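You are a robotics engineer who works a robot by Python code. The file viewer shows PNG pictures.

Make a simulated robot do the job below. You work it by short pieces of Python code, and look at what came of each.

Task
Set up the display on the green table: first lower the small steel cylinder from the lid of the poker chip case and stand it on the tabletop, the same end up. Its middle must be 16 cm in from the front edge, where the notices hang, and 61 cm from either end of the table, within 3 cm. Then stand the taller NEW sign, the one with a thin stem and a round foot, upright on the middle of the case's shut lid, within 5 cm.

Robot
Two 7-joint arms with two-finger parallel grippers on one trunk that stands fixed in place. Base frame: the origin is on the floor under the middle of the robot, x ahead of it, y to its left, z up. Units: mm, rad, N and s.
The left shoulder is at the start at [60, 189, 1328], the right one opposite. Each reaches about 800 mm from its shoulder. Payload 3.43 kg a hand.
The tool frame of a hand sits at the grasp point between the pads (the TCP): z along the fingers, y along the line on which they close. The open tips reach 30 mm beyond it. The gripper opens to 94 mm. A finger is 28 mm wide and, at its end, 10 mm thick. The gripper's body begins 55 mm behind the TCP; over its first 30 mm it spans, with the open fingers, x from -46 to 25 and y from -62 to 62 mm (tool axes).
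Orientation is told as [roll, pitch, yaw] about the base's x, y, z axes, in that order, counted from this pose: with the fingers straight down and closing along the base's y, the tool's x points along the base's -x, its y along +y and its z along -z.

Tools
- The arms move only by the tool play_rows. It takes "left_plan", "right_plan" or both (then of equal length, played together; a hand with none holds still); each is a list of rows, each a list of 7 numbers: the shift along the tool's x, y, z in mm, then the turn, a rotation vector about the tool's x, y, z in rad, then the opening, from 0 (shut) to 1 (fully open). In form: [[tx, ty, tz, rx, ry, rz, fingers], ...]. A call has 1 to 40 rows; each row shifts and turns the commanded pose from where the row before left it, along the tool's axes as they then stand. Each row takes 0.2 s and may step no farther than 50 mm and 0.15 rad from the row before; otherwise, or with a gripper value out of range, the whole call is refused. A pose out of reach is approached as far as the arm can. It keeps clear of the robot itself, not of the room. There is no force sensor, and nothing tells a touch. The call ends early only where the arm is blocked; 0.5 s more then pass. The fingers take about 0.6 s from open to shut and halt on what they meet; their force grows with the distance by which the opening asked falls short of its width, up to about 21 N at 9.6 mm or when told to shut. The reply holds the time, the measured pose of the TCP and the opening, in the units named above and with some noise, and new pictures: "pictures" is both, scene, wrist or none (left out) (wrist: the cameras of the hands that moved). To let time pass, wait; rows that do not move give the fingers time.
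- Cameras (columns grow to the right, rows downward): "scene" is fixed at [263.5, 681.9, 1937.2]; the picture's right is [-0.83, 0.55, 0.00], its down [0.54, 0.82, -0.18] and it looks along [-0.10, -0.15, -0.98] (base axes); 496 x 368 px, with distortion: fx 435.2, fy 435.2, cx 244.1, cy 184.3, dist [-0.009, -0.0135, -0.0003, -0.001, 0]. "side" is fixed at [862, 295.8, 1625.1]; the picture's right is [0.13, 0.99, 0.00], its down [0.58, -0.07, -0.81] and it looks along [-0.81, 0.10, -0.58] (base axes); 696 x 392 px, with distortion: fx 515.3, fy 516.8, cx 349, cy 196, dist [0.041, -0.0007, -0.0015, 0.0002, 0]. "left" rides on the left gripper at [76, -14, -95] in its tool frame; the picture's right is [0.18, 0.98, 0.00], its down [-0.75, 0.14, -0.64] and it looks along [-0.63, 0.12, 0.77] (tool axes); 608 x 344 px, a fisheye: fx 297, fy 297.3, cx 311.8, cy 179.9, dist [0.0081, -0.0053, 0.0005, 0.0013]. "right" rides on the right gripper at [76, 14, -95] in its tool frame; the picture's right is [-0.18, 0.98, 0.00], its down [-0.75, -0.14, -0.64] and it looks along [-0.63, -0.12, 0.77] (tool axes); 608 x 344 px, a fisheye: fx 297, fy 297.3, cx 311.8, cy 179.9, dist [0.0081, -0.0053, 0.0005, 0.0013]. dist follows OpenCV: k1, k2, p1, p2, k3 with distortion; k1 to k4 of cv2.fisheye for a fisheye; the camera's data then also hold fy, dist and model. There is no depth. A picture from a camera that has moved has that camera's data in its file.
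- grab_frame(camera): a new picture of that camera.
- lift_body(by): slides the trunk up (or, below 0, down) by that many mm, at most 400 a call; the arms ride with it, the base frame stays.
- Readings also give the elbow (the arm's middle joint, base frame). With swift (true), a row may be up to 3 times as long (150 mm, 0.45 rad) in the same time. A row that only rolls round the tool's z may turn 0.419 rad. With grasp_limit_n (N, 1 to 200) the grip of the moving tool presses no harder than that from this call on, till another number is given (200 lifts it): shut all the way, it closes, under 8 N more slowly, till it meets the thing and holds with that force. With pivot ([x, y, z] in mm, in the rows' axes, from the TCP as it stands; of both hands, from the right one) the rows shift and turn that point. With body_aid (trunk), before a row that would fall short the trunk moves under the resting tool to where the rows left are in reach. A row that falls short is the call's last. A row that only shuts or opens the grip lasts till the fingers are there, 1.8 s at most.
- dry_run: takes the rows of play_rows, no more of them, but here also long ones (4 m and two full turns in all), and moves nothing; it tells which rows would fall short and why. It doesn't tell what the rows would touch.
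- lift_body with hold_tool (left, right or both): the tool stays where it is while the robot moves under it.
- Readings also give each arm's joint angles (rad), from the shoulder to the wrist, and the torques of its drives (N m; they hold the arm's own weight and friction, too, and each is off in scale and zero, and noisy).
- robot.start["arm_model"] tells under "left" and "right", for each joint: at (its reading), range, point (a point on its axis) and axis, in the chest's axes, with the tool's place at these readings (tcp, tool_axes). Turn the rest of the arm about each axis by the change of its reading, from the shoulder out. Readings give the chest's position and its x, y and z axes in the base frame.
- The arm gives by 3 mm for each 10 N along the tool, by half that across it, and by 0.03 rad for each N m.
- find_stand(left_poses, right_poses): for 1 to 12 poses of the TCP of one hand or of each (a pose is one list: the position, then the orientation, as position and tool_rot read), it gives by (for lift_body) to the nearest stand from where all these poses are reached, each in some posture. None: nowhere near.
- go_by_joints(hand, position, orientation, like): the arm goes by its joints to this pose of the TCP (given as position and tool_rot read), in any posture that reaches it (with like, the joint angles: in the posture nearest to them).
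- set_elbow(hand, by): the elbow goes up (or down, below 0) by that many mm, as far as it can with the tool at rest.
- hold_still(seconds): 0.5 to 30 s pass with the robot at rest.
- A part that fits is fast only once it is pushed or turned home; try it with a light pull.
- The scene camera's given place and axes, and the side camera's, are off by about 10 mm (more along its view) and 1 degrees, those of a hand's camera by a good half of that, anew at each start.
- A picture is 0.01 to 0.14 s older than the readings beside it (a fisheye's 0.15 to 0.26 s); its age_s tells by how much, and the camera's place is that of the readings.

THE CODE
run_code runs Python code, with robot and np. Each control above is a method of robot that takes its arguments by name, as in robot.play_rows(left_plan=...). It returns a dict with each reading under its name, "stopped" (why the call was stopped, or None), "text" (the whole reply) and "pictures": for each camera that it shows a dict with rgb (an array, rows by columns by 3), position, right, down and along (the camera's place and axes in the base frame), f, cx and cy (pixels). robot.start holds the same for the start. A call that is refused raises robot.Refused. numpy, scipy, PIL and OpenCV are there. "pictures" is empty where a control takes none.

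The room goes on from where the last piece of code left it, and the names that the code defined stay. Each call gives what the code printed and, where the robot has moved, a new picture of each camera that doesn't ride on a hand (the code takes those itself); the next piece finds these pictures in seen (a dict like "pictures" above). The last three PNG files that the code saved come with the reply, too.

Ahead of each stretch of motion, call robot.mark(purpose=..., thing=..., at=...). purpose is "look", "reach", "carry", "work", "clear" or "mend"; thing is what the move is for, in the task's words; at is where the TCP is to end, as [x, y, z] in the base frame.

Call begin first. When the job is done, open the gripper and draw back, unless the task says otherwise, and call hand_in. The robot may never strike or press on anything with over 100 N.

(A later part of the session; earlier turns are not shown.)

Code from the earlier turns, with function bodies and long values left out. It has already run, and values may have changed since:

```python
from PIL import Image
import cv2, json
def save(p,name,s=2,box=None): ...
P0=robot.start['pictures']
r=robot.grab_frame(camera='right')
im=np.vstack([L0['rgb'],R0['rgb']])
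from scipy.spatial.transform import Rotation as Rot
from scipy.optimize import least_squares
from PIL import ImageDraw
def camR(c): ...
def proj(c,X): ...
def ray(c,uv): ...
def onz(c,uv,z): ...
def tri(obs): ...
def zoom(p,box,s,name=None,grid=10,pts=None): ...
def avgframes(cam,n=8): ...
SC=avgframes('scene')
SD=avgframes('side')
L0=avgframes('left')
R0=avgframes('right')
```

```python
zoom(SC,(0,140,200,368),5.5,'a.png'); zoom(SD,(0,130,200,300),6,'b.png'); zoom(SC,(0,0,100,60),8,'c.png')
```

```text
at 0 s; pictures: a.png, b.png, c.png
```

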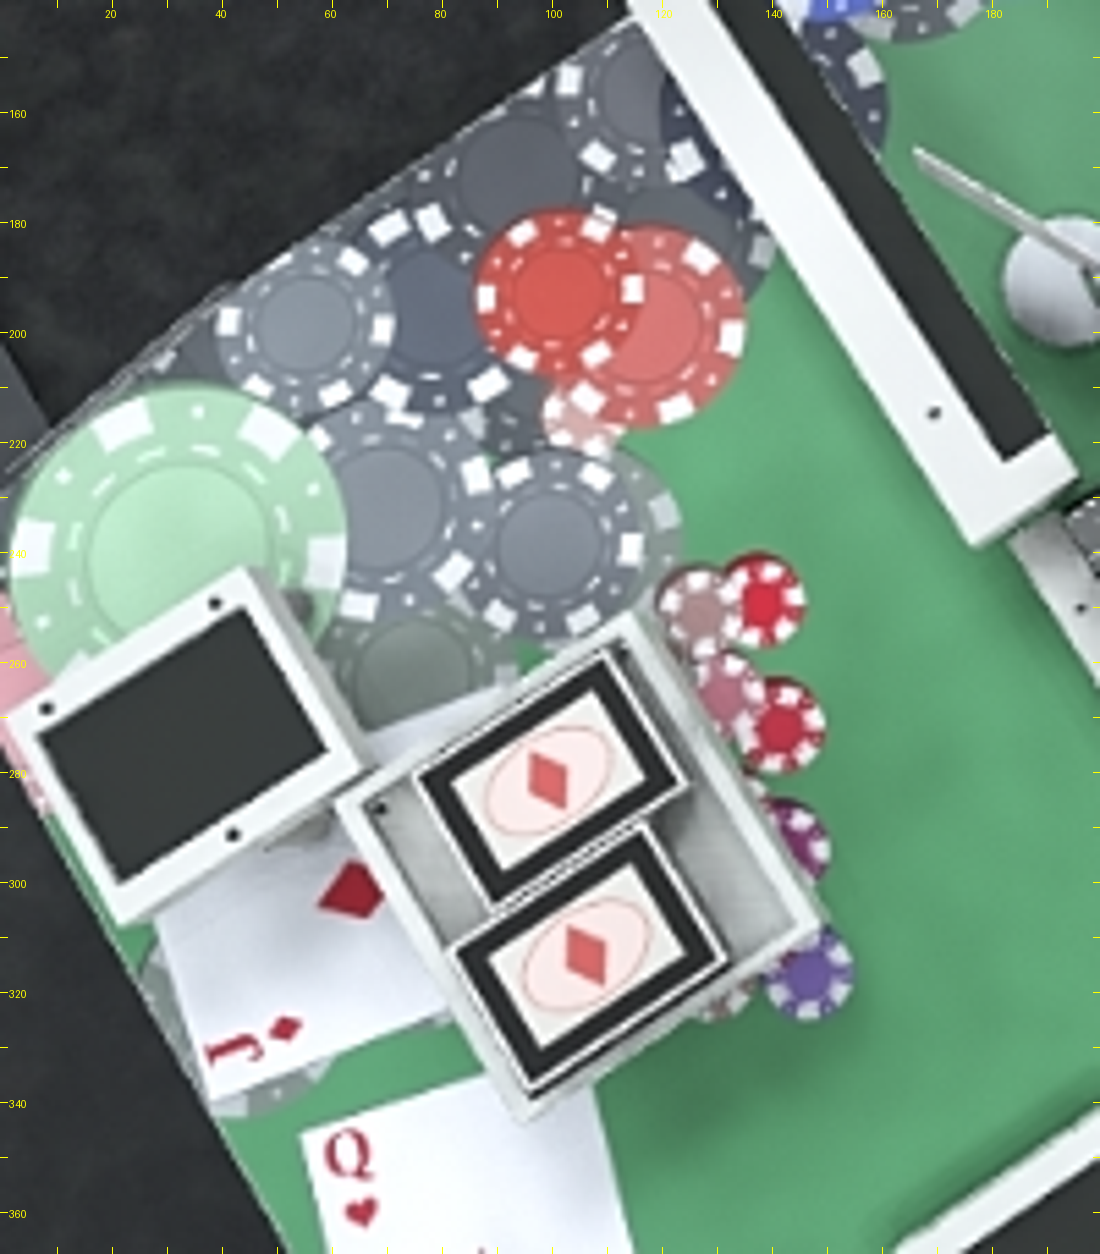

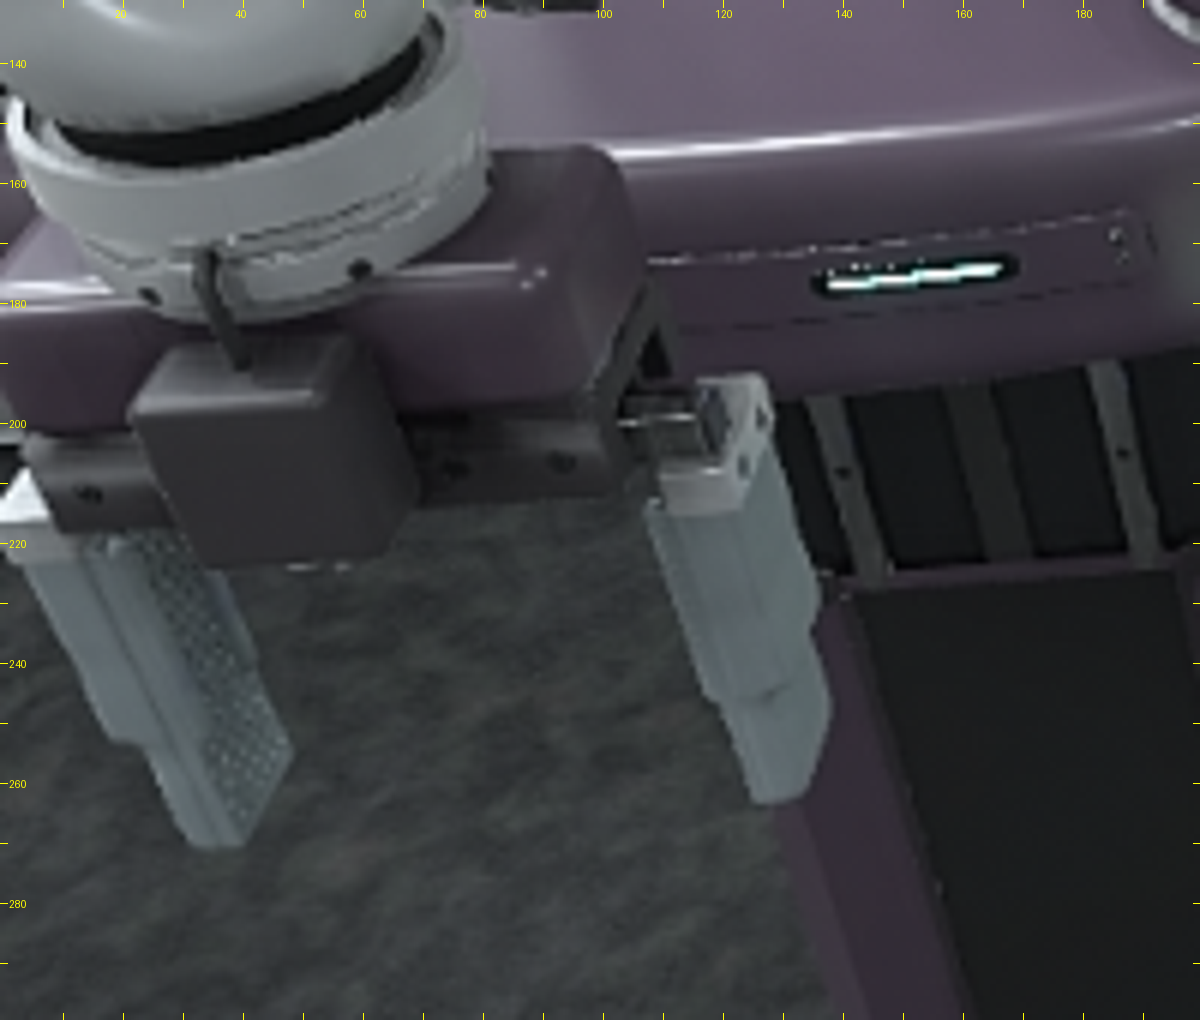

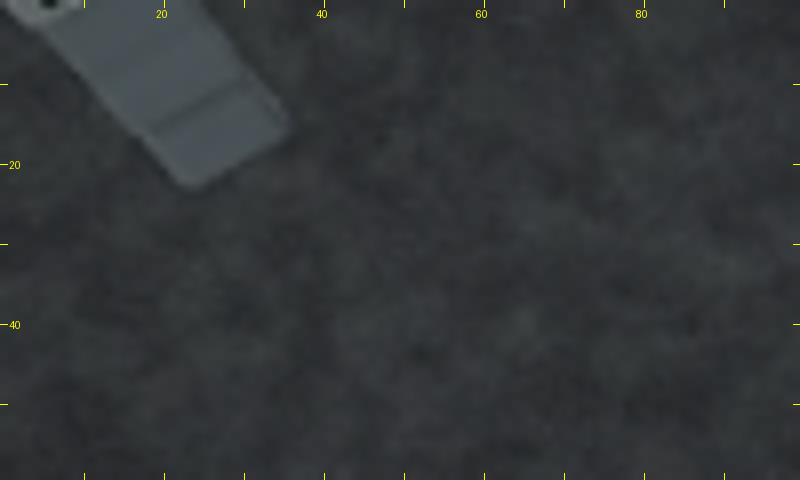

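```python
def Z(box,s): return lambda x,y:np.array([box[0]+x/s-.5,box[1]+y/s-.5])
a=Z((90,100),5); b=Z((270,180),4); c=Z((100,0),3); d=Z((240,0),4.5); e=Z((260,0),4.5); f=Z((380,0),5); g=Z((0,140),5.5); h=Z((0,130),6)
cams0={'sc':SC,'sd':SD,'L0':L0,'R0':R0}
OBS={
'rs1':{'sc':a(146,178),'sd':b(106,734),'R0':f(523,101)},
'rs2':{'sc':a(399,575),'sd':b(672,674),'L0':c(453,606),'R0':f(1060,145)},
'bA':{'sc':a(532,752),'sd':b(895,685)},
'bB':{'sc':a(791,1160),'sd':b(1398,636)},
'T_b1':{'sc':a(603,33),'sd':b(157,438),'L0':c(149,121)},
'T_b2':{'sc':a(543,153),'sd':b(240,523),'L0':c(212,229)},
'T_b3':{'sc':a(404,160),'sd':b(178,635),'L0':c(166,324)},
'T_d1':{'sc':a(588,98),'sd':b(211,472),'L0':c(192,167)},
'T_d2':{'sc':a(474,173),'sd':b(226,583),'L0':c(202,286)},
'poker':{'sc':a(994,704),'sd':b(978,281),'L0':c(927,376)},
'cyltop':{'sc':a(1077,977),'sd':b(1276,220),'L0':c(1133,577)},
'riv1':{'sc':a(862,1161),'sd':b(1421,504)},
'riv2':{'sc':d(655,1106),'L0':c(1306,120)},
'riv3':{'sd':b(846,553),'L0':c(602,609)},
'bC':{'sc':d(667,1063),'L0':c(1280,48)},
'fr1':{'sc':d(73,229),'sd':e(127,956)},
'p1a':{'sc':d(567,122),'sd':e(255,713)},
'p1b':{'sc':d(452,195),'sd':e(266,790)},
'p2':{'sc':d(956,880),'sd':e(1076,738)},
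'die':{'sc':d(1058,821),'sd':e(1061,637)},
'T_red':{'sc':g(560,292),'R0':f(568,375)},
'T_g1':{'sc':g(549,543),'R0':f(748,512),'L0':c(384,684)},
'T_g2':{'sc':g(305,323),'R0':f(436,627)},
'T_r1':{'sc':g(762,600),'R0':f(904,358),'L0':c(484,642)},
'T_r2':{'sc':g(779,725),'R0':f(976,407),'L0':c(552,671)},
'T_pu':{'sc':g(808,973),'L0':c(670,724)},
'q1':{'sc':g(215,603),'R0':f(723,860)},
'q2':{'sc':g(46,708),'R0':f(675,1002)},
'q3':{'sc':g(233,834),'R0':f(850,904)},
'c1':{'sc':g(547,779),'R0':f(1023,668)},
'c2':{'sc':g(586,955),'R0':f(1104,702)},
'T_gd':{'sc':g(197,412),'R0':f(563,689)},
'q4':{'sc':a(560,1224),'L0':c(859,706)},
'foot':{'sc':a(521,456),'L0':c(429,408)},
'sgT1':{'sc':a(382,337),'sd':b(441,505)},
'sgT2':{'sc':a(548,443),'sd':b(606,437),'L0':c(434,525)},
}
for k,o in OBS.items():
    X,res=tri([(cams0[n],uv) for n,uv in o.items()]); print(k,X.round(1),res)
FIX=[('sd',e(669,657),[68.2+13,548.5-52,1166]),('sd',e(928,642),[68.2+13,548.5+52,1166]),
     ('sd',h(217,847),[348.1+13,34.5-52,1192.6]),('sd',h(777,803),[348.1+13,34.5+52,1192.6]),
     ('sc',np.array([29.5,19.2]),[348.1,34.5+56,1192.6])]
for n,uv,X in FIX: print(n,uv,proj(cams0[n],X))
```

```text
rs1 [347.6 271.  941.4] [array([0.2, 2.6]), array([-4.6, -0.6]), array([ 1.5, -1.1])]
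rs2 [347.8 497.5 940.6] [array([-0.2,  2.6]), array([-5.1, -0.3]), array([1.3, 1.3]), array([ 0.5, -1.4])]
bA [342.3 598.1 914.3] [array([-0. ,  3.1]), array([-4.2, -1.6])]
bB [343.3 816.3 914.1] [array([-0.2,  3.4]), array([-4.9, -1.4])]
T_b1 [114.6 302.5 864.8] [array([1. , 1.9]), array([-3.5, -1.3]), array([1. , 1.2])]
T_b2 [174.7 338.6 862.9] [array([0.9, 1.7]), array([-3.8, -1.2]), array([1.5, 1.3])]
T_b3 [236.6 303.5 861.9] [array([1.1, 2.2]), array([-4.2, -1.4]), array([0.9, 1. ])]
T_d1 [139.8 327.4 863.3] [array([1. , 1.9]), array([-3.7, -1.3]), array([1.2, 1.3])]
T_d2 [210.1 328.8 861.9] [array([1.1, 2. ]), array([-3.7, -1.1]), array([0.7, 1.1])]
poker [153.1 698.3 955.6] [array([0.9, 2.7]), array([-5.7,  0.2]), array([2.4, 2.6])]
cyltop [ 196.7  808.7 1018.7] [array([0.5, 3.6]), array([-5.9,  0.2]), array([1.4, 1.5])]
riv1 [314.7 827.7 962.2] [array([-0.2,  3.8]), array([-5.2, -1.3])]
riv2 [-21.4 820.5 963.9] [array([ 0.3, -0.1]), array([-0.4,  0.3])]
riv3 [314.5 580.6 960.7] [array([-3.7,  0.6]), array([3.5, 1.7])]
bC [-46.3 809.8 941.7] [array([ 0.5, -0.2]), array([-0.6,  0.5])]
fr1 [-43.9 272.1 944.1] [array([0.5, 2.6]), array([-2.5, -1.4])]
p1a [-333.5  354.9  899.3] [array([0.3, 2.4]), array([-1.9, -1.1])]
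p1b [-251.9  354.8  897.5] [array([0.3, 2.4]), array([-2.1, -1.2])]
p2 [-243.3  829.6  898.7] [array([0.2, 3.2]), array([-2.9, -1. ])]
die [-285.7  828.7  942.6] [array([0.2, 3.3]), array([-2.8, -0.9])]
T_red [464.  337.5 865.1] [array([-0.4,  0.1]), array([ 0.1, -0.5])]
T_g1 [525.3 434.9 860.9] [array([0.5, 0.9]), array([-0.9, -1.5]), array([-0.7,  1.4])]
T_g2 [563.9 288.7 869.4] [array([ 0.8, -0.1]), array([-0.2,  0.9])]
T_r1 [459.4 508.7 861.7] [array([0.1, 0.9]), array([-0.5, -1.4]), array([-0.8,  1. ])]
T_r2 [481.1 559.9 861.7] [array([0.3, 0.9]), array([-0.6, -1.5]), array([-0.9,  1.2])]
T_pu [524.5 656.9 859.5] [array([0.7, 0.6]), array([-0.9,  0.1])]
q1 [632.4 396.9 944.9] [array([-0.2,  0. ]), array([ 0.1, -0.2])]
q2 [710.  396.6 945.1] [array([ 0.2, -0. ]), array([-0.1,  0.2])]
q3 [671.4 482.2 944.3] [array([-0.2,  0. ]), array([ 0.1, -0.2])]
c1 [553.4 534.  950. ] [array([-0.7,  0.2]), array([ 0.2, -0.7])]
c2 [575.6 601.9 950.1] [array([-1. ,  0.3]), array([ 0.3, -1. ])]
T_gd [590.2 322.  913.1] [array([ 9.7, -1.4]), array([-2.5, 11. ])]
q4 [443.8 779.3 890.9] [array([0.5, 0.3]), array([-0.5,  0.1])]
foot [268.1 462.7 864.3] [array([0.4, 0.5]), array([-1.,  0.])]
sgT1 [293.1 413.9 993.9] [array([0.3, 2.7]), array([-3.4, -1.5])]
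sgT2 [255.4 491.1 982.3] [array([0.6, 1.7]), array([-4.1, -0.6]), array([1.8, 1.4])]
sd [408.16666667 145.5       ] [[404.9028153  143.51955712]]
sd [465.72222222 142.16666667] [[461.75582449 139.69968213]]
sd [ 35.66666667 270.66666667] [[ 34.69843599 267.50223146]]
sd [129.         263.33333333] [[126.70234973 259.56438149]]
sc [29.5 19.2] [[32.21434668 22.30131449]]
at 0 s; pictures: none, as the robot has not moved
```

```python
OBS.pop('T_gd',None)
def pert(c,p):
    # p: 3 shift in camera axes, 3 rotation in camera axes
    R=camR(c); q=dict(c); q['position']=c['position']+R.T@p[:3]
    R2=Rot.from_rotvec(p[3:]).as_matrix()@R
    q['right'],q['down'],q['along']=R2; return q
def mount(n): return n if n in('sc','sd') else n[0]
def BA(cams,OBS,FIX,extra=None):
    ms=['sc','sd','L','R']; keys=list(OBS)
    X0=np.array([tri([(cams[n],uv) for n,uv in OBS[k].items()])[0] for k in keys])
    def unpack(x):
        P={m:x[6*i:6*i+6]*np.array([1,1,1,1e-3,1e-3,1e-3]) for i,m in enumerate(ms)}
        return P,{n:pert(c,P[mount(n)]) for n,c in cams.items()},x[25:].reshape(-1,3),x[24]
    def res(x):
        P,C,X,zt=unpack(x); r=[]
        for n in cams:
            idx=[i for i,k in enumerate(keys) if n in OBS[k]]
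            if idx: r+=list(((proj(C[n],X[idx])-np.array([OBS[keys[i]][n] for i in idx]))/0.4).ravel())
        for i,k in enumerate(keys):
            if k.startswith('T_'): r.append((X[i,2]-zt)/0.3)
        for n,uv,Xf in FIX: r+=list((proj(C[n],Xf)[0]-uv)/1.2)
        for m in ms:
            s=1 if m in('sc','sd') else 0.55
            r+=list(P[m]/(np.array([6,6,10,.011,.011,.011])*s))
        if extra: r+=extra(C,dict(zip(keys,X)),P)
        return np.array(r)
    x0=np.r_[np.zeros(24),862,X0.ravel()]
    s=least_squares(res,x0,loss='soft_l1',f_scale=2.0)
    P,C,X,zt=unpack(s.x)
    cov=np.linalg.inv(s.jac.T@s.jac); sd=np.sqrt(np.diag(cov))
    return P,C,dict(zip(keys,X)),zt,sd
P,C,XX,zt,sd=BA(cams0,OBS,FIX)
for m in P: print(m,P[m][:3].round(1),np.degrees(P[m][3:]).round(2))
print('zt',zt,sd[24])
for i,k in enumerate(XX): print(k,XX[k].round(1),sd[25+3*i:28+3*i].round(1),[np.round(proj(C[n],XX[k])[0]-uv,1) for n,uv in OBS[k].items()])
for n,uv,X in FIX: print(n,(proj(C[n],X)-uv).round(1))
```

```text
sc [-6.5  0.8 -4.6] [ 0.2  -0.73  0.15]
sd [-0.5 -4.1  6.7] [0.03 0.35 0.08]
L [ 6.1  0.1 -4.1] [ 0.06  0.02 -0.12]
R [ 2.6 -1.3 -8.6] [-0.12  0.14  0.29]
zt 862.0300837667543 2.7662602551906437
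rs1 [342.5 273.6 941.4] [1.6 1.2 2.4] [array([-0. ,  0.1]), array([-0.2,  0.1]), array([ 0.2, -0.1])]
rs2 [342.6 500.4 942.7] [1.8 1.7 2.3] [array([-0.4,  0.2]), array([-0. , -0.1]), array([ 0. , -0.2]), array([0.1, 0. ])]
bA [336.  600.  911.9] [2.  2.1 2.7] [array([0. , 0.1]), array([-0., -0.])]
bB [336.1 819.1 911.9] [2.3 2.9 3. ] [array([ 0. , -0.2]), array([0.2, 0. ])]
T_b1 [110.2 303.6 862.1] [2.3 1.4 2.8] [array([-0.1,  0. ]), array([-0. ,  0.3]), array([ 0.1, -0.2])]
T_b2 [170.7 340.3 862. ] [2.1 1.4 2.8] [array([-0.2, -0.4]), array([0., 0.]), array([ 0.2, -0. ])]
T_b3 [233.  305.9 862. ] [2.  1.3 2.8] [array([-0. ,  0.3]), array([-0.1, -0.3]), array([-0.1,  0.1])]
T_d1 [135.6 329.  862. ] [2.2 1.4 2.8] [array([-0.1, -0. ]), array([ 0. , -0.1]), array([0., 0.])]
T_d2 [206.2 331.  862. ] [2.1 1.4 2.8] [array([0., 0.]), array([ 0.3, -0.1]), array([-0.4,  0.1])]
poker [148.1 700.5 957.6] [2.4 2.3 2.5] [array([0.3, 0.1]), array([-0.7,  0.2]), array([0.2, 0.2])]
cyltop [ 191.8  810.3 1021.9] [2.4 2.6 2.3] [array([-0.1,  0.4]), array([-0.1, -0.3]), array([-0.1, -0.1])]
riv1 [307.8 830.2 960.4] [2.3 2.8 2.8] [array([ 0. , -0.1]), array([0., 0.])]
riv2 [-25.  828.8 965.3] [3.1 3.  3.1] [array([-0.,  0.]), array([ 0., -0.])]
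riv3 [308.8 580.4 964.2] [1.9 1.9 2.3] [array([-0.2,  0. ]), array([0.2, 0.1])]
bC [-50.4 818.3 942.8] [3.2 3.  3.3] [array([ 0.1, -0. ]), array([-0.1,  0.1])]
fr1 [-51.6 270.6 939.2] [3.  1.6 3.3] [array([0. , 0.1]), array([-0.1, -0.1])]
p1a [-349.2  352.2  889.9] [4.9 2.3 4.7] [array([-0., -0.]), array([0., 0.])]
p1b [-265.3  352.6  889.1] [4.3 2.1 4.3] [array([-0., -0.]), array([0., 0.])]
p2 [-261.4  834.1  888.2] [5.1 3.3 4.9] [array([-0., -0.]), array([0., 0.])]
die [-304.9  833.1  932.1] [5.3 3.3 4.8] [array([-0., -0.]), array([0., 0.])]
T_red [460.1 344.7 861.9] [1.8 1.6 2.8] [array([-0.2, -0.4]), array([0.4, 0.1])]
T_g1 [521.4 441.4 862. ] [2.  1.8 2.8] [array([ 0.1, -0.1]), array([-0.1, -0.2]), array([0. , 0.5])]
T_g2 [562.1 296.3 862.1] [2.1 1.7 2.8] [array([0.9, 0.2]), array([-0.4,  0.4])]
T_r1 [455.5 515.4 862.1] [1.9 2.  2.8] [array([-0.,  0.]), array([-0.1,  0.1]), array([ 0.1, -0.2])]
T_r2 [477.2 566.7 862.1] [2.  2.1 2.8] [array([0.2, 0.1]), array([-0.2,  0.1]), array([-0., -0.])]
T_pu [521.8 664.  862. ] [2.3 2.5 2.8] [array([0. , 0.1]), array([-0.1, -0.1])]
q1 [630.  404.8 942.5] [2.  1.9 2.9] [array([-0.1,  0. ]), array([ 0.1, -0.1])]
q2 [707.8 404.4 942.7] [2.3 2.  3.1] [array([0., 0.]), array([-0.,  0.])]
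q3 [668.6 490.2 942.4] [2.2 2.2 3. ] [array([-0.,  0.]), array([ 0., -0.])]
c1 [550.  542.1 948.6] [1.9 2.1 2.8] [array([-0.,  0.]), array([ 0., -0.])]
c2 [572.  610.1 948.9] [2.1 2.4 2.9] [array([-0.2,  0. ]), array([ 0.1, -0.2])]
q4 [441.6 786.5 893.6] [2.4 2.9 3.2] [array([-0.1, -0.1]), array([ 0.1, -0. ])]
foot [265.  469.8 866.7] [2.2 1.7 3.3] [array([0., 0.]), array([-0.,  0.])]
sgT1 [288.3 414.6 992.5] [1.8 1.4 2.3] [array([-0. , -0.1]), array([0.1, 0. ])]
sgT2 [251.7 493.4 983.7] [1.9 1.6 2.2] [array([ 0. , -0.5]), array([0.7, 0.1]), array([-0.2, -0. ])]
sd [[ 0.7 -0.2]]
sd [[ 0.5 -0.7]]
sd [[0.3 0.1]]
sd [[-0.6 -0.4]]
sc [[0.7 0.3]]
at 0 s; pictures: none, as the robot has not moved
```

```python
def ortho(c,z,xr,yr,s=1.0,grid=50):
    xs=np.arange(xr[0],xr[1],1/s); ys=np.arange(yr[1],yr[0],-1/s)
    Xg,Yg=np.meshgrid(xs,ys); pts=np.c_[Xg.ravel(),Yg.ravel(),np.full(Xg.size,z)]
    uv=proj(c,pts).astype(np.float32)
    im=cv2.remap(c['rgb'],uv[:,0].reshape(Xg.shape),uv[:,1].reshape(Xg.shape),cv2.INTER_CUBIC)
    im=Image.fromarray(im); dr=ImageDraw.Draw(im)
    for x in range((xr[0]//grid+1)*grid,xr[1],grid):
        u=(x-xr[0])*s; dr.line([u,0,u,8],fill=(255,255,0)); dr.text((u-8,9),str(x),fill=(255,255,0))
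        for y in range((yr[0]//grid+1)*grid,yr[1],grid):
            v=(yr[1]-y)*s; dr.ellipse([u-1,v-1,u+1,v+1],fill=(255,255,0))
    for y in range((yr[0]//grid+1)*grid,yr[1],grid):
        v=(yr[1]-y)*s; dr.text((2,v-5),str(y),fill=(255,255,0))
    return im
ortho(C['sc'],862,(-550,830),(180,1000),1.2).save('a.png')
ortho(C['sc'],962,(-100,400),(520,900),3,grid=20).save('b.png')
# edges of the table from brightness steps
def T(n,uv,z=862): return onz(C[n],uv,z).round(1)
print('front',[T('sc',p) for p in [g(300,242),g(450,135),g(630,17),a(235,140),a(410,5),d(500,52),d(570,17)]])
print('end+',[T('sc',p) for p in [g(5,750),g(55,835),g(150,1003),g(215,1120),g(285,1245)]])
print('end-',[T('sc',p) for p in [d(680,50),d(820,238),d(960,415),d(1140,640)]])
print('end- sd',[T('sd',p) for p in [e(300,669),e(550,652),e(850,631)]])
print('back',[T('sc',p) for p in [a(970,1338),a(1198,1180),d(760,1252),d(1140,970)]])
```

```text
front [array([547.5, 260.7, 862. ]), array([465.6, 254.7, 862. ]), array([368. , 251.6, 862. ]), array([299.5, 248.6, 862. ]), array([185.7, 235.7, 862. ]), array([-358.9,  283.9,  862. ]), array([-409. ,  288.3,  862. ])]
end+ [array([767. , 388.3, 862. ]), array([766. , 432.6, 862. ]), array([765.4, 517.8, 862. ]), array([765.6, 575.8, 862. ]), array([765.6, 636.9, 862. ])]
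end- [array([-452.6,  342.7,  862. ]), array([-448.8,  487.3,  862. ]), array([-449.8,  621.6,  862. ]), array([-452.5,  787.3,  862. ])]
end- sd [array([-445.5,  387. ,  862. ]), array([-446.6,  551.2,  862. ]), array([-448.2,  752.8,  862. ])]
back [array([314. , 940.1, 862. ]), array([183.2, 941.7, 862. ]), array([-57.2, 939.7, 862. ]), array([-330.3,  936. ,  862. ])]
at 0 s; pictures: a.png, b.png
```

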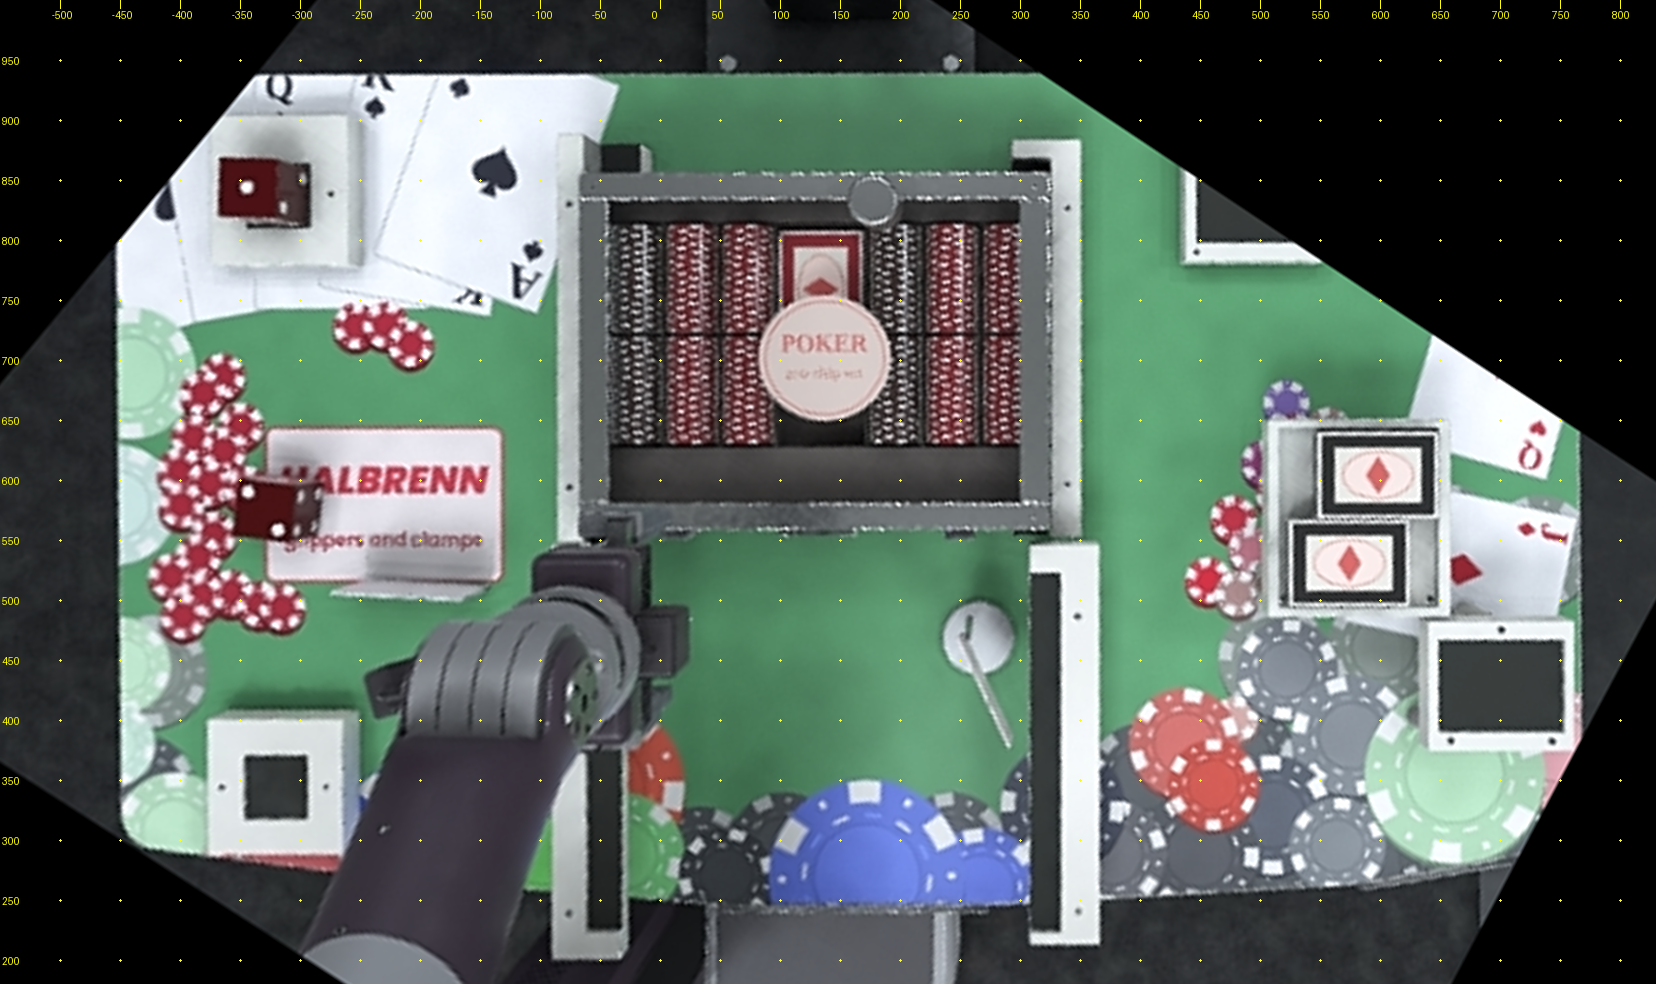

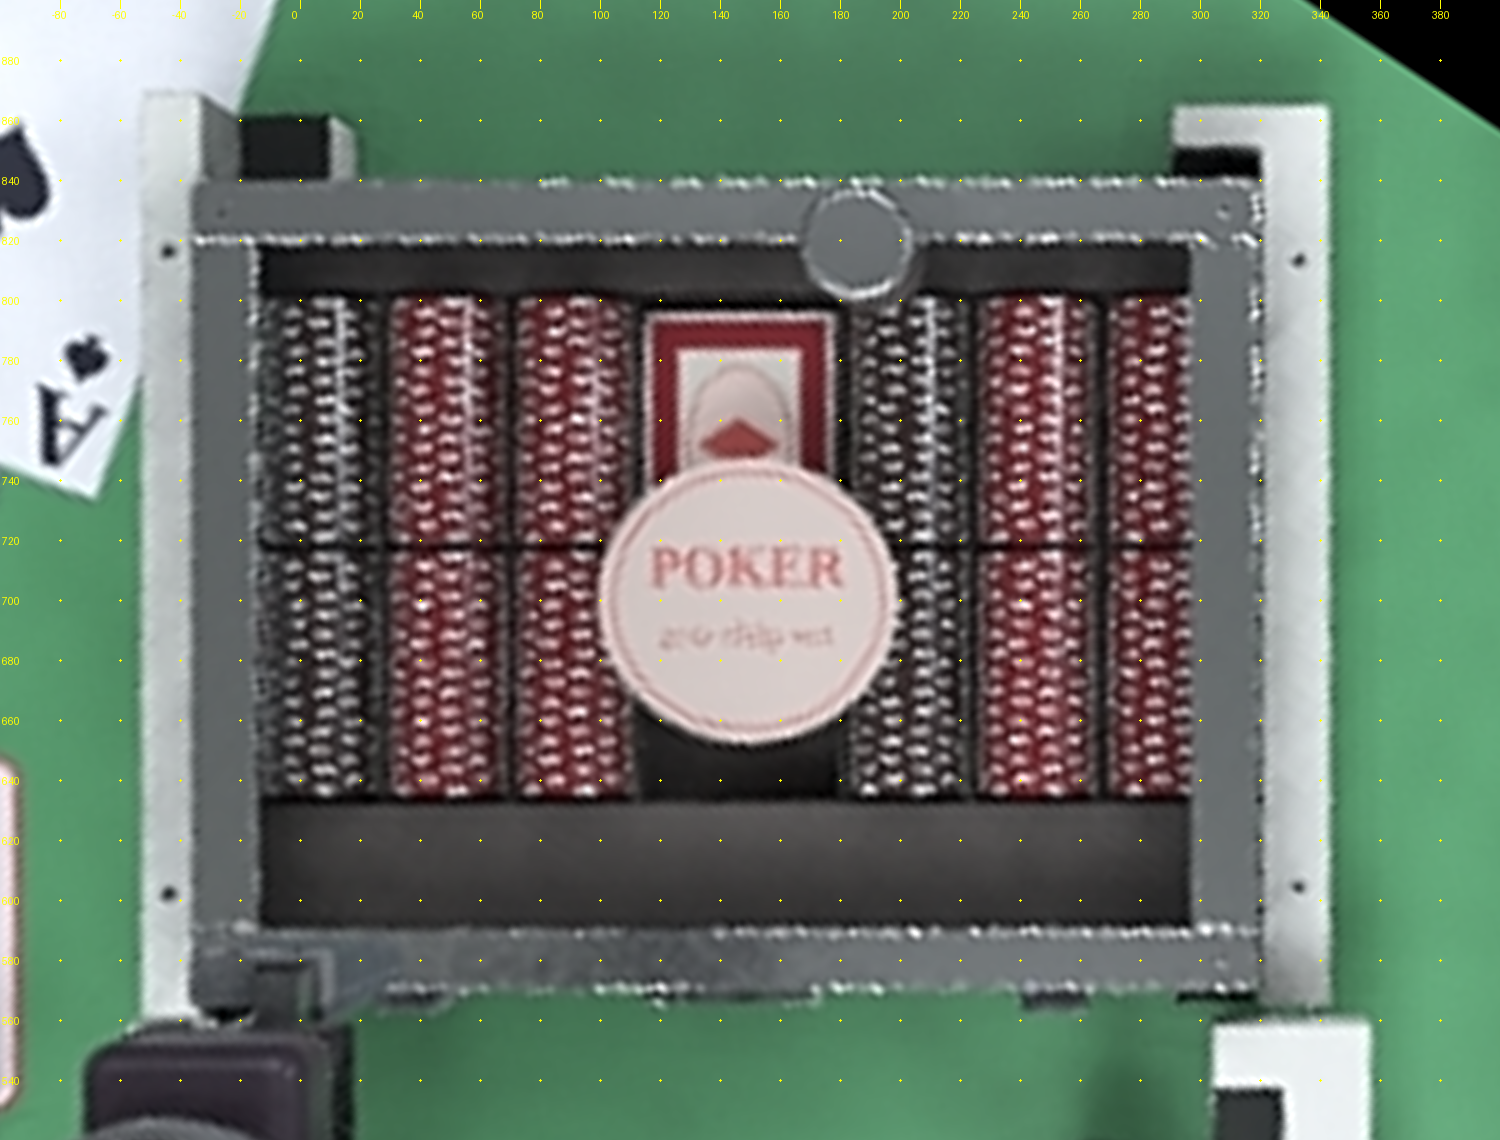

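```python
def Rtool(rpy): return Rot.from_euler('xyz',rpy).as_matrix()@np.diag([-1,1,-1.])
def circ(cx,cy,z,r,n=36): t=np.linspace(0,2*np.pi,n,endpoint=False); return np.c_[cx+r*np.cos(t),cy+r*np.sin(t),np.full(n,z)]
cyl=np.vstack([circ(191.8,810.3,1021.9,17.5,24),circ(191.8,810.3,962,17.5,24)])
ims=[zoom(C['sc'],(285,275,325,315),12,pts=proj(C['sc'],cyl)),zoom(C['sd'],(565,225,605,270),12,pts=proj(C['sd'],cyl)),zoom(C['L0'],(448,152,494,205),10,pts=proj(C['L0'],cyl))]
def hcat(ims,name):
    W=sum(i.width for i in ims); H=max(i.height for i in ims); o=Image.new('RGB',(W,H)); x=0
    for i in ims: o.paste(i,(x,0)); x+=i.width
    o.save(name)
hcat(ims,'a.png')
ims=[zoom(C['sc'],(160,160,210,210),10),zoom(C['sd'],(370,283,428,341),10),zoom(C['L0'],(190,115,265,192),8)]
hcat(ims,'b.png')
print(robot.find_stand(left_poses=[[192,810,1003,0,0,0],[192,810,1080,0,0,0],[158,406,903,0,0,0],[158,406,1050,0,0,0],[265,466,975,0,0,-1.136],[142,705,1080,0,0,0],[142,705,1200,0,0,0]])['text'])
print(robot.dry_run(left_plan=[[-124,262,121,0,0,0,.8],[0,0,72,0,0,0,.8],[0,0,-40,0,0,0,.8],[34,-404,0,0,0,0,.8],[0,0,140,0,0,0,.8],[0,0,-150,0,0,0,.8],[-107,60,0,0,0,1.136,.5],[0,0,78,0,0,0,.5],[0,0,-130,0,0,0,.5],[0,0,0,0,0,-1.136,.5],[123,239,0,0,0,0,.5],[0,0,30,0,0,0,.5]])['text'])
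```

```text
by: None
left hand would fall short: row 1, 2, 3, 4 (row 1: joint 6 at its end (1 is at the shoulder); short by 102.0 mm and 0.0 rad; another posture of the arm reaches the last pose; with body_aid the robot looks for a place from which the rows are in reach)
at 0 s; pictures: scene, side, a.png, b.png
```

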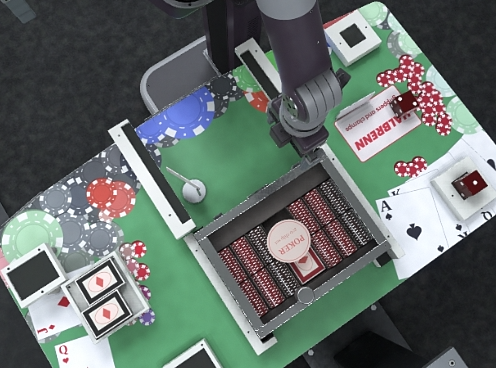

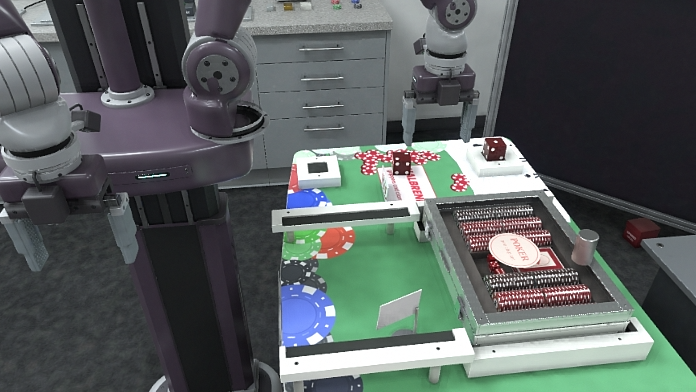

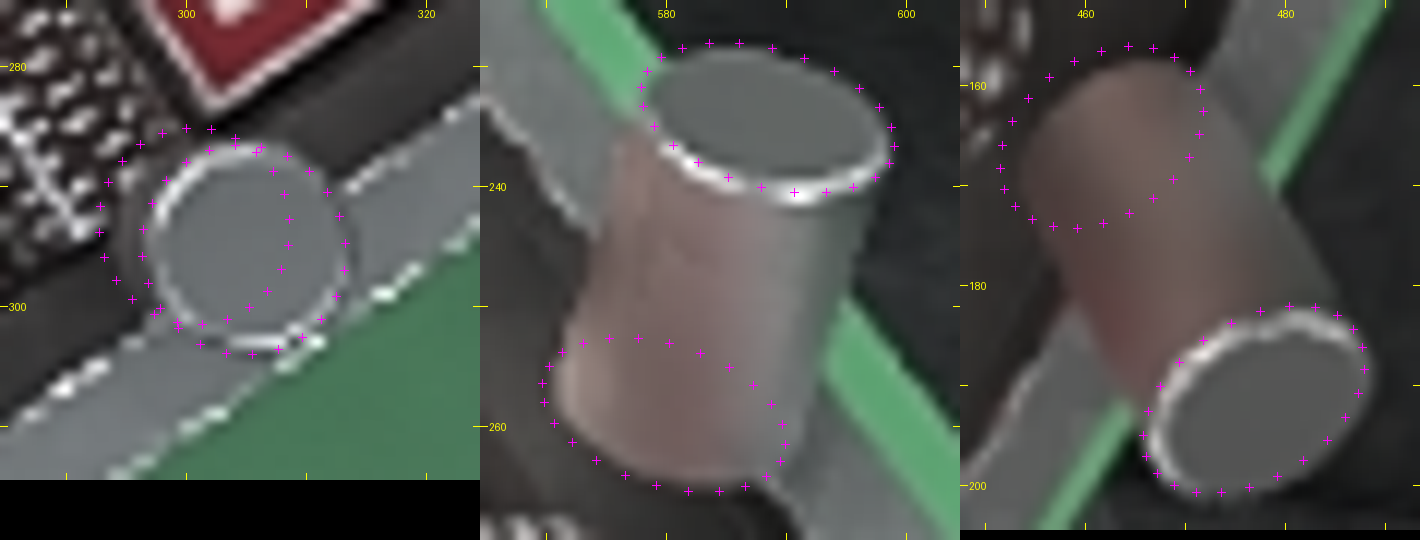

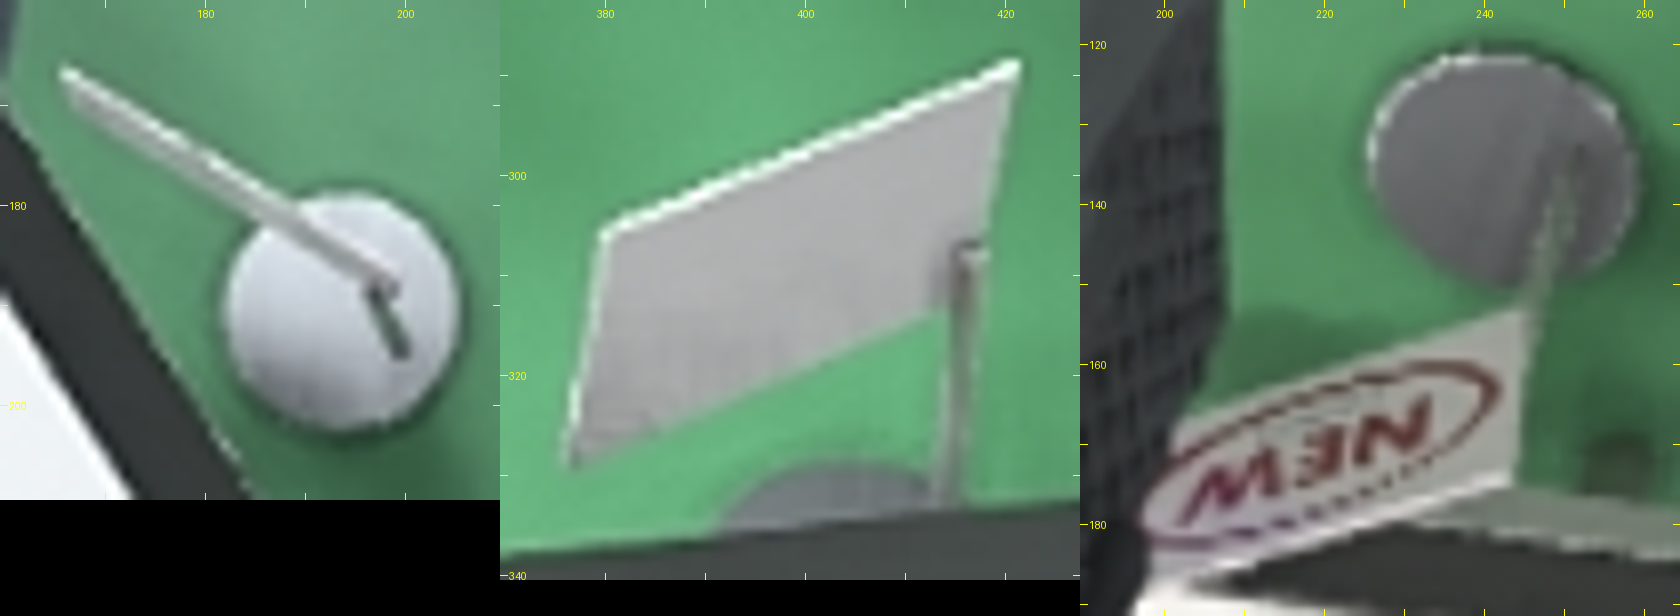

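```python
from scipy.spatial.transform import Slerp
from scipy.interpolate import CubicSpline, PchipInterpolator
D=np.radians
cmd={'p':np.array(robot.start['left_position'],float),'R':Rtool([0,0,0]),'e':np.array([0,0,0.]),'g':1.0}
def bez(Ps,t):
    Ps=[np.array(p,float) for p in Ps]
    while len(Ps)>1: Ps=[(1-t)*p+t*q for p,q in zip(Ps[:-1],Ps[1:])]
    return Ps[0]
def ease(t): return 0.5-0.5*np.cos(np.pi*t)
def path(Ps,Es,Gs,n,prof=ease):
    # Bezier in position, euler angles and opening
    return [(bez(Ps,prof(i/n)),bez(Es,prof(i/n)),float(bez([[x] for x in Gs],prof(i/n))[0])) for i in range(1,n+1)]
def torows(poses,st=None):
    st=st or cmd; p,R=st['p'].copy(),st['R'].copy(); rows=[]
    for q,e_,g_ in poses:
        R2=Rtool(e_); t=R.T@(np.array(q)-p); rv=Rot.from_matrix(R.T@R2).as_rotvec()
        rows.append([float(x) for x in list(t)+list(rv)+[min(1,max(0,g_))]]); p,R=np.array(q,float),R2
    return rows
def lim(rows):
    r=np.array(rows); return len(rows),np.linalg.norm(r[:,:3],axis=1).max().round(1),np.linalg.norm(r[:,3:6],axis=1).max().round(3)
def play(poses,**kw):
    rows=torows(poses); print(lim(rows))
    r=robot.play_rows(left_plan=rows,**kw)
    q,e_,g_=poses[-1]; cmd.update(p=np.array(q,float),R=Rtool(e_),e=np.array(e_,float),g=g_)
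    print('stopped',r['stopped']); print(r['text']); print('cmd',cmd['p'].round(1),cmd['e'].round(3))
    return r
Ec=np.array([0,D(-25),D(78)]); Es=np.array([0,0,D(115)]); El=np.array([0,0,D(180)])
Pc=np.array([192,810.5,1004.]); Hc=Pc+[-3,-14,66]
seg1=path([cmd['p'],[100,640,1180],Hc+[-8,-40,55],Hc],[[0,0,0],[0,D(-14),D(26)],[0,D(-25),D(56)],Ec],[1,1,.75,.75],15)
print(lim(torows(seg1))); print(robot.dry_run(left_plan=torows(seg1))['text'])
Pt=np.array([158,406,904.]); Et=np.array([0,D(-25),D(72)])
key=[(Hc,Ec,.75),(Pc,Ec,.75),(Pc+[0,0,30],Ec,.3),([170,520,1040],Ec,.3),(Pt+[0,0,90],Et,.3),(Pt,Et,.3),(Pt+[0,-10,100],Et,.7),([264,466,1050],Es,.5),([264,466,975],Es,.5),([264,466,1080],Es,0),([200,590,1105],[0,0,D(150)],0),([142,705,1105],El,0),([142,705,1075],El,0),([142,705,1135],El,.5),([120,620,1190],El,.5)]
print(robot.dry_run(left_plan=torows(seg1[2::3]+key[1:]))['text'])
# fingertips as the left camera sees them
pts=[]
for sy in(-1,1):
    for x in(-14,14):
        for y in(47,57):
            for z in (30,0,-30): pts.append(np.array(robot.start['left_position'])+Rtool(robot.start['left_tool_rot'])@np.array([x,sy*y,z]))
zoom(C['L0'],(100,80,500,300),4,'a.png',pts=proj(C['L0'],pts))
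```

```text
(15, np.float64(35.6), np.float64(0.156))
every row is in reach
left hand would fall short: row 9, 10, 11, 12 (row 9: joint 3, 5, 7 at its end (1 is at the shoulder); short by 54.0 mm and 0.052 rad; another posture of the arm reaches the last pose; with body_aid the robot looks for a place from which the rows are in reach)
at 0 s; pictures: scene, side, a.png
```

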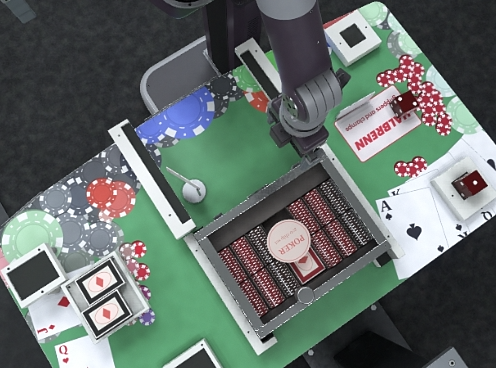

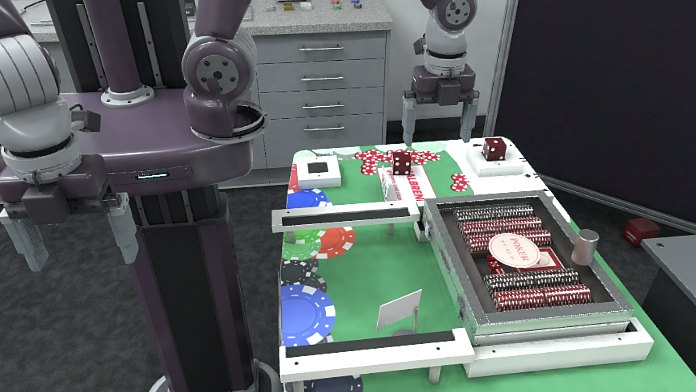

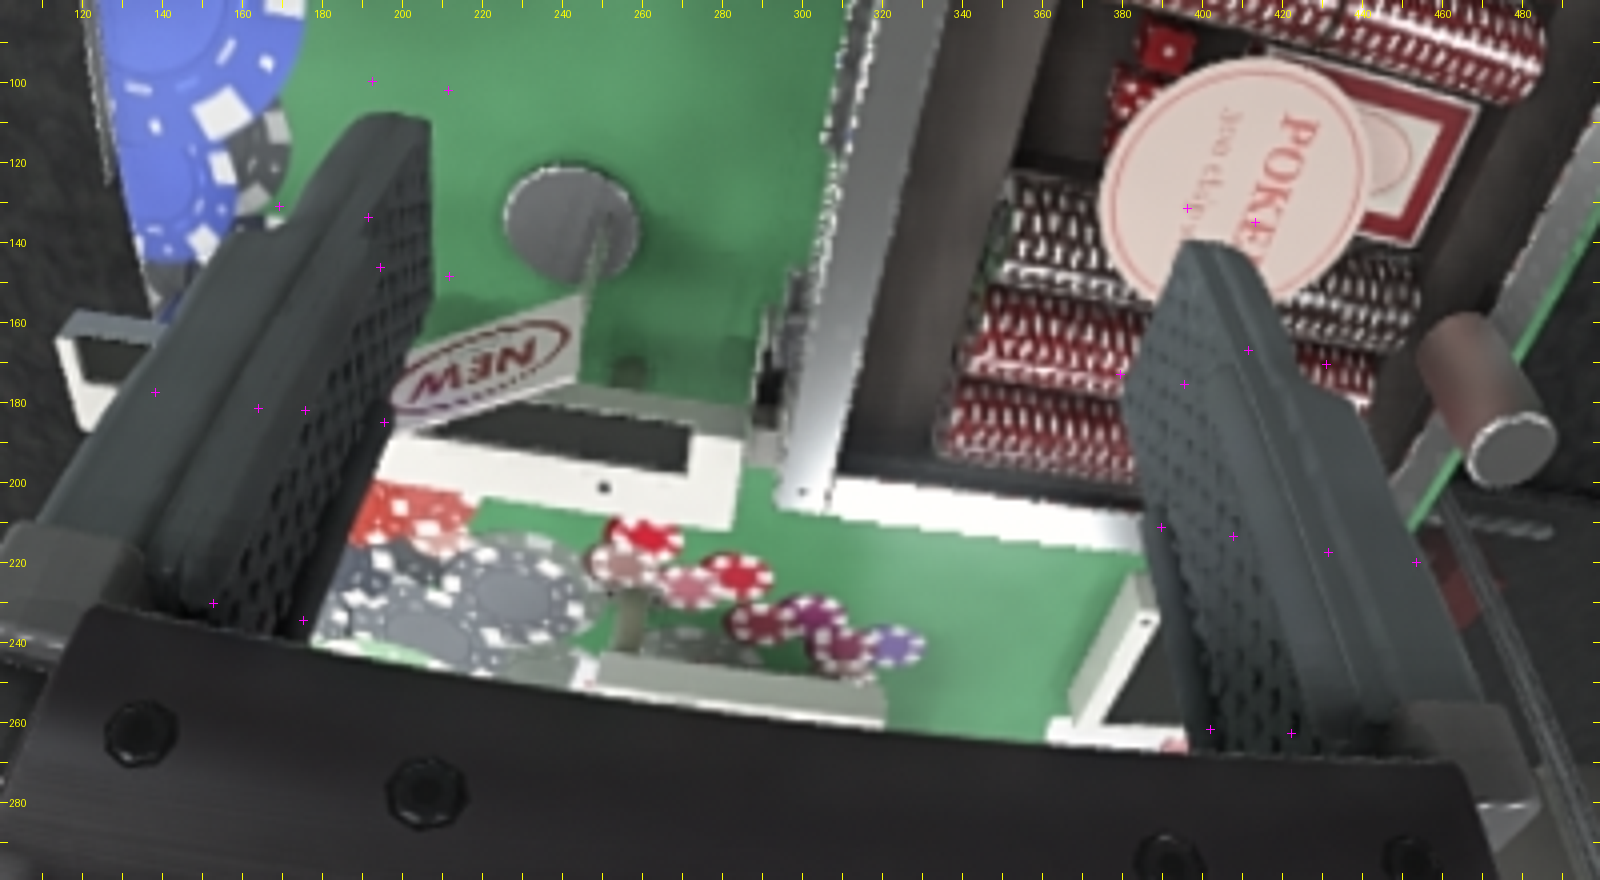

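```python
Es=np.array([0,0,D(-65)]); El=np.array([0,0,0.])
for yw in (40,20,0,-20):
    Et=np.array([0,D(-25),D(yw)]); Em=np.array([0,D(-25),D((yw+78)/2-8)])
    key=[(Pc,Ec,.75),(Pc+[0,0,30],Ec,.3),([170,600,1040],Em,.3),([162,480,1030],Et,.3),(Pt+[0,0,70],Et,.3),(Pt,Et,.3),(Pt+[-10,0,100],Et,.7),([264,466,1060],Es,.5),([264,466,975],Es,.5),([264,466,1080],Es,0),([200,590,1105],[0,0,D(-30)],0),([142,705,1105],El,0),([142,705,1075],El,0),([142,705,1135],El,.5),([120,620,1190],El,.5)]
    print(yw,robot.dry_run(left_plan=torows(seg1[2::3]+key))['text'])
k=Z((100,80),4)
Tl=lambda v:np.array(robot.start['left_position'])+Rtool(robot.start['left_tool_rot'])@np.array(v,float)
Tr=lambda v:np.array(robot.start['right_position'])+Rtool(robot.start['right_tool_rot'])@np.array(v,float)
FIX2=FIX+[('L0',k(431,116),Tl([14,-47,29])),('L0',k(434,298),Tl([-14,-47,29])),('L0',k(1183,240),Tl([14,47,29])),('L0',k(1122,402),Tl([-14,47,29]))]
P,C,XX,zt,sd=BA(cams0,OBS,FIX2)
for m in P: print(m,P[m][:3].round(1),np.degrees(P[m][3:]).round(2))
print('zt',zt,sd[24])
for kk in ['cyltop','poker','riv1','riv2','riv3','foot','sgT2','rs2']: print(kk,XX[kk].round(1))
for n,uv,X in FIX2: print(n,(proj(C[n],X)-uv).round(1))
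```

```text
40 left hand would fall short: row 10, 11, 12, 13 (row 10: joint 3, 7 at its end (1 is at the shoulder); short by 42.0 mm and 0.0 rad; another posture of the arm reaches the last pose; with body_aid the robot looks for a place from which the rows are in reach)
20 left hand would fall short: row 10, 11, 12 (row 10: joint 3, 7 at its end (1 is at the shoulder); short by 19.0 mm and 0.0 rad; another posture of the arm reaches the last pose; with body_aid the robot looks for a place from which the rows are in reach)
0 left hand would fall short: row 11, 12 (row 11: joint 3, 7 at its end (1 is at the shoulder); short by 48.0 mm and 0.017 rad; another posture of the arm reaches the last pose; with body_aid the robot looks for a place from which the rows are in reach)
-20 every row is in reach
sc [-4.2  1.6 -4. ] [ 0.16 -0.66  0.16]
sd [ 0.9 -4.9  6.9] [0.15 0.44 0.01]
L [ 7.5 -3.1 -3.1] [ 0.12  0.11 -0.01]
R [ 2.  -2.1 -8.2] [-0.14  0.2   0.37]
zt 858.9674837597062 1.6768545838457867
cyltop [ 190.5  811.4 1018.3]
poker [146.8 701.1 954. ]
riv1 [307.  831.3 957.1]
riv2 [-26.8 829.8 961. ]
riv3 [307.8 580.9 961.1]
foot [264.2 469.8 863.5]
sgT2 [250.7 493.7 980.7]
rs2 [341.9 500.7 939.8]
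sd [[ 0.7 -1. ]]
sd [[ 0.6 -1.6]]
sd [[0.4 0. ]]
sd [[-0.7 -0.6]]
sc [[0.  0.1]]
L0 [[ 0.6 -0. ]]
L0 [[0.7 1. ]]
L0 [[ 0.2 -1.3]]
L0 [[-1.6 -0.2]]
at 0 s; pictures: scene, side
```

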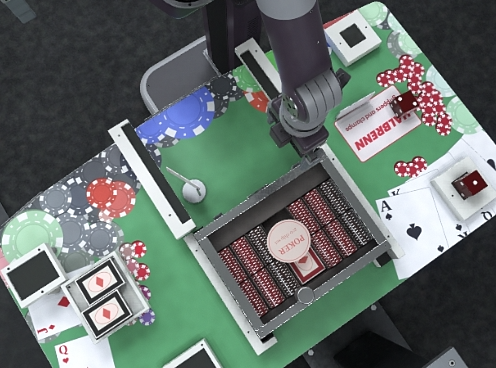

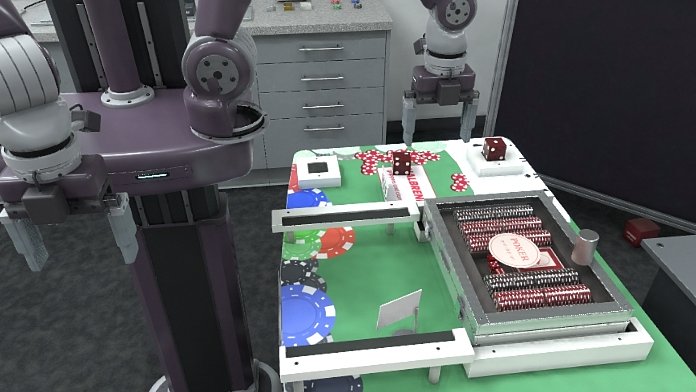

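```python
SH=np.array([60.1,189.6])
az=lambda p:np.arctan2(p[1]-SH[1],p[0]-SH[0])
Pc=np.array([190.5,811.4,1001.]); Pt=np.array([158,407,901.])
for lean in (25,21):
  inpl=lambda p,g_=.3:(np.array(p,float),np.array([0,D(-lean),az(p)]),g_)
  Es=np.array([0,0,D(115)]); El=np.array([0,0,D(180)])
  key=[inpl(Pc),inpl(Pc+[0,0,30])]+[inpl(bez([Pc+[0,0,30],[172,580,1050],[158,440,1030],Pt+[0,0,50]],t)) for t in np.linspace(0.1,1,10)]+[inpl(Pt),inpl(Pt+[0,0,60])]
  key2=[([190,430,1030],[0,D(-10),D(85)],.5),([264,466,1060],Es,.5),([264,466,975],Es,.5),([264,466,1080],Es,0),([200,590,1105],[0,0,D(150)],0),([142,705,1105],El,0),([142,705,1075],El,0),([142,705,1135],El,.5),([120,620,1190],El,.5)]
  rows=torows(seg1[2::3]+key+key2)
  print(lean,len(rows),robot.dry_run(left_plan=rows)['text'])
  print([ (i+6,q[0].round()) for i,q in enumerate(key)])
```

```text
25 28 left hand would fall short: row 21, 22, 23, 24, 25, 26, 27, 28 (row 21: the arm can't take that pose from this posture; short by 37.0 mm and 0.227 rad; another posture of the arm reaches the last pose; with body_aid the robot looks for a place from which the rows are in reach)
[(6, array([ 190.,  811., 1001.])), (7, array([ 190.,  811., 1031.])), (8, array([ 185.,  745., 1036.])), (9, array([ 180.,  684., 1038.])), (10, array([ 175.,  628., 1037.])), (11, array([ 171.,  579., 1034.])), (12, array([ 167.,  535., 1028.])), (13, array([ 164.,  497., 1019.])), (14, array([ 162.,  465., 1007.])), (15, array([160., 440., 991.])), (16, array([158., 420., 973.])), (17, array([158., 407., 951.])), (18, array([158., 407., 901.])), (19, array([158., 407., 961.]))]
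21 28 left hand would fall short: row 21, 22, 23, 24, 25, 26, 27, 28 (row 21: the arm can't take that pose from this posture; short by 37.0 mm and 0.227 rad; another posture of the arm reaches the last pose; with body_aid the robot looks for a place from which the rows are in reach)
[(6, array([ 190.,  811., 1001.])), (7, array([ 190.,  811., 1031.])), (8, array([ 185.,  745., 1036.])), (9, array([ 180.,  684., 1038.])), (10, array([ 175.,  628., 1037.])), (11, array([ 171.,  579., 1034.])), (12, array([ 167.,  535., 1028.])), (13, array([ 164.,  497., 1019.])), (14, array([ 162.,  465., 1007.])), (15, array([160., 440., 991.])), (16, array([158., 420., 973.])), (17, array([158., 407., 951.])), (18, array([158., 407., 901.])), (19, array([158., 407., 961.]))]
at 0 s; pictures: scene, side
```

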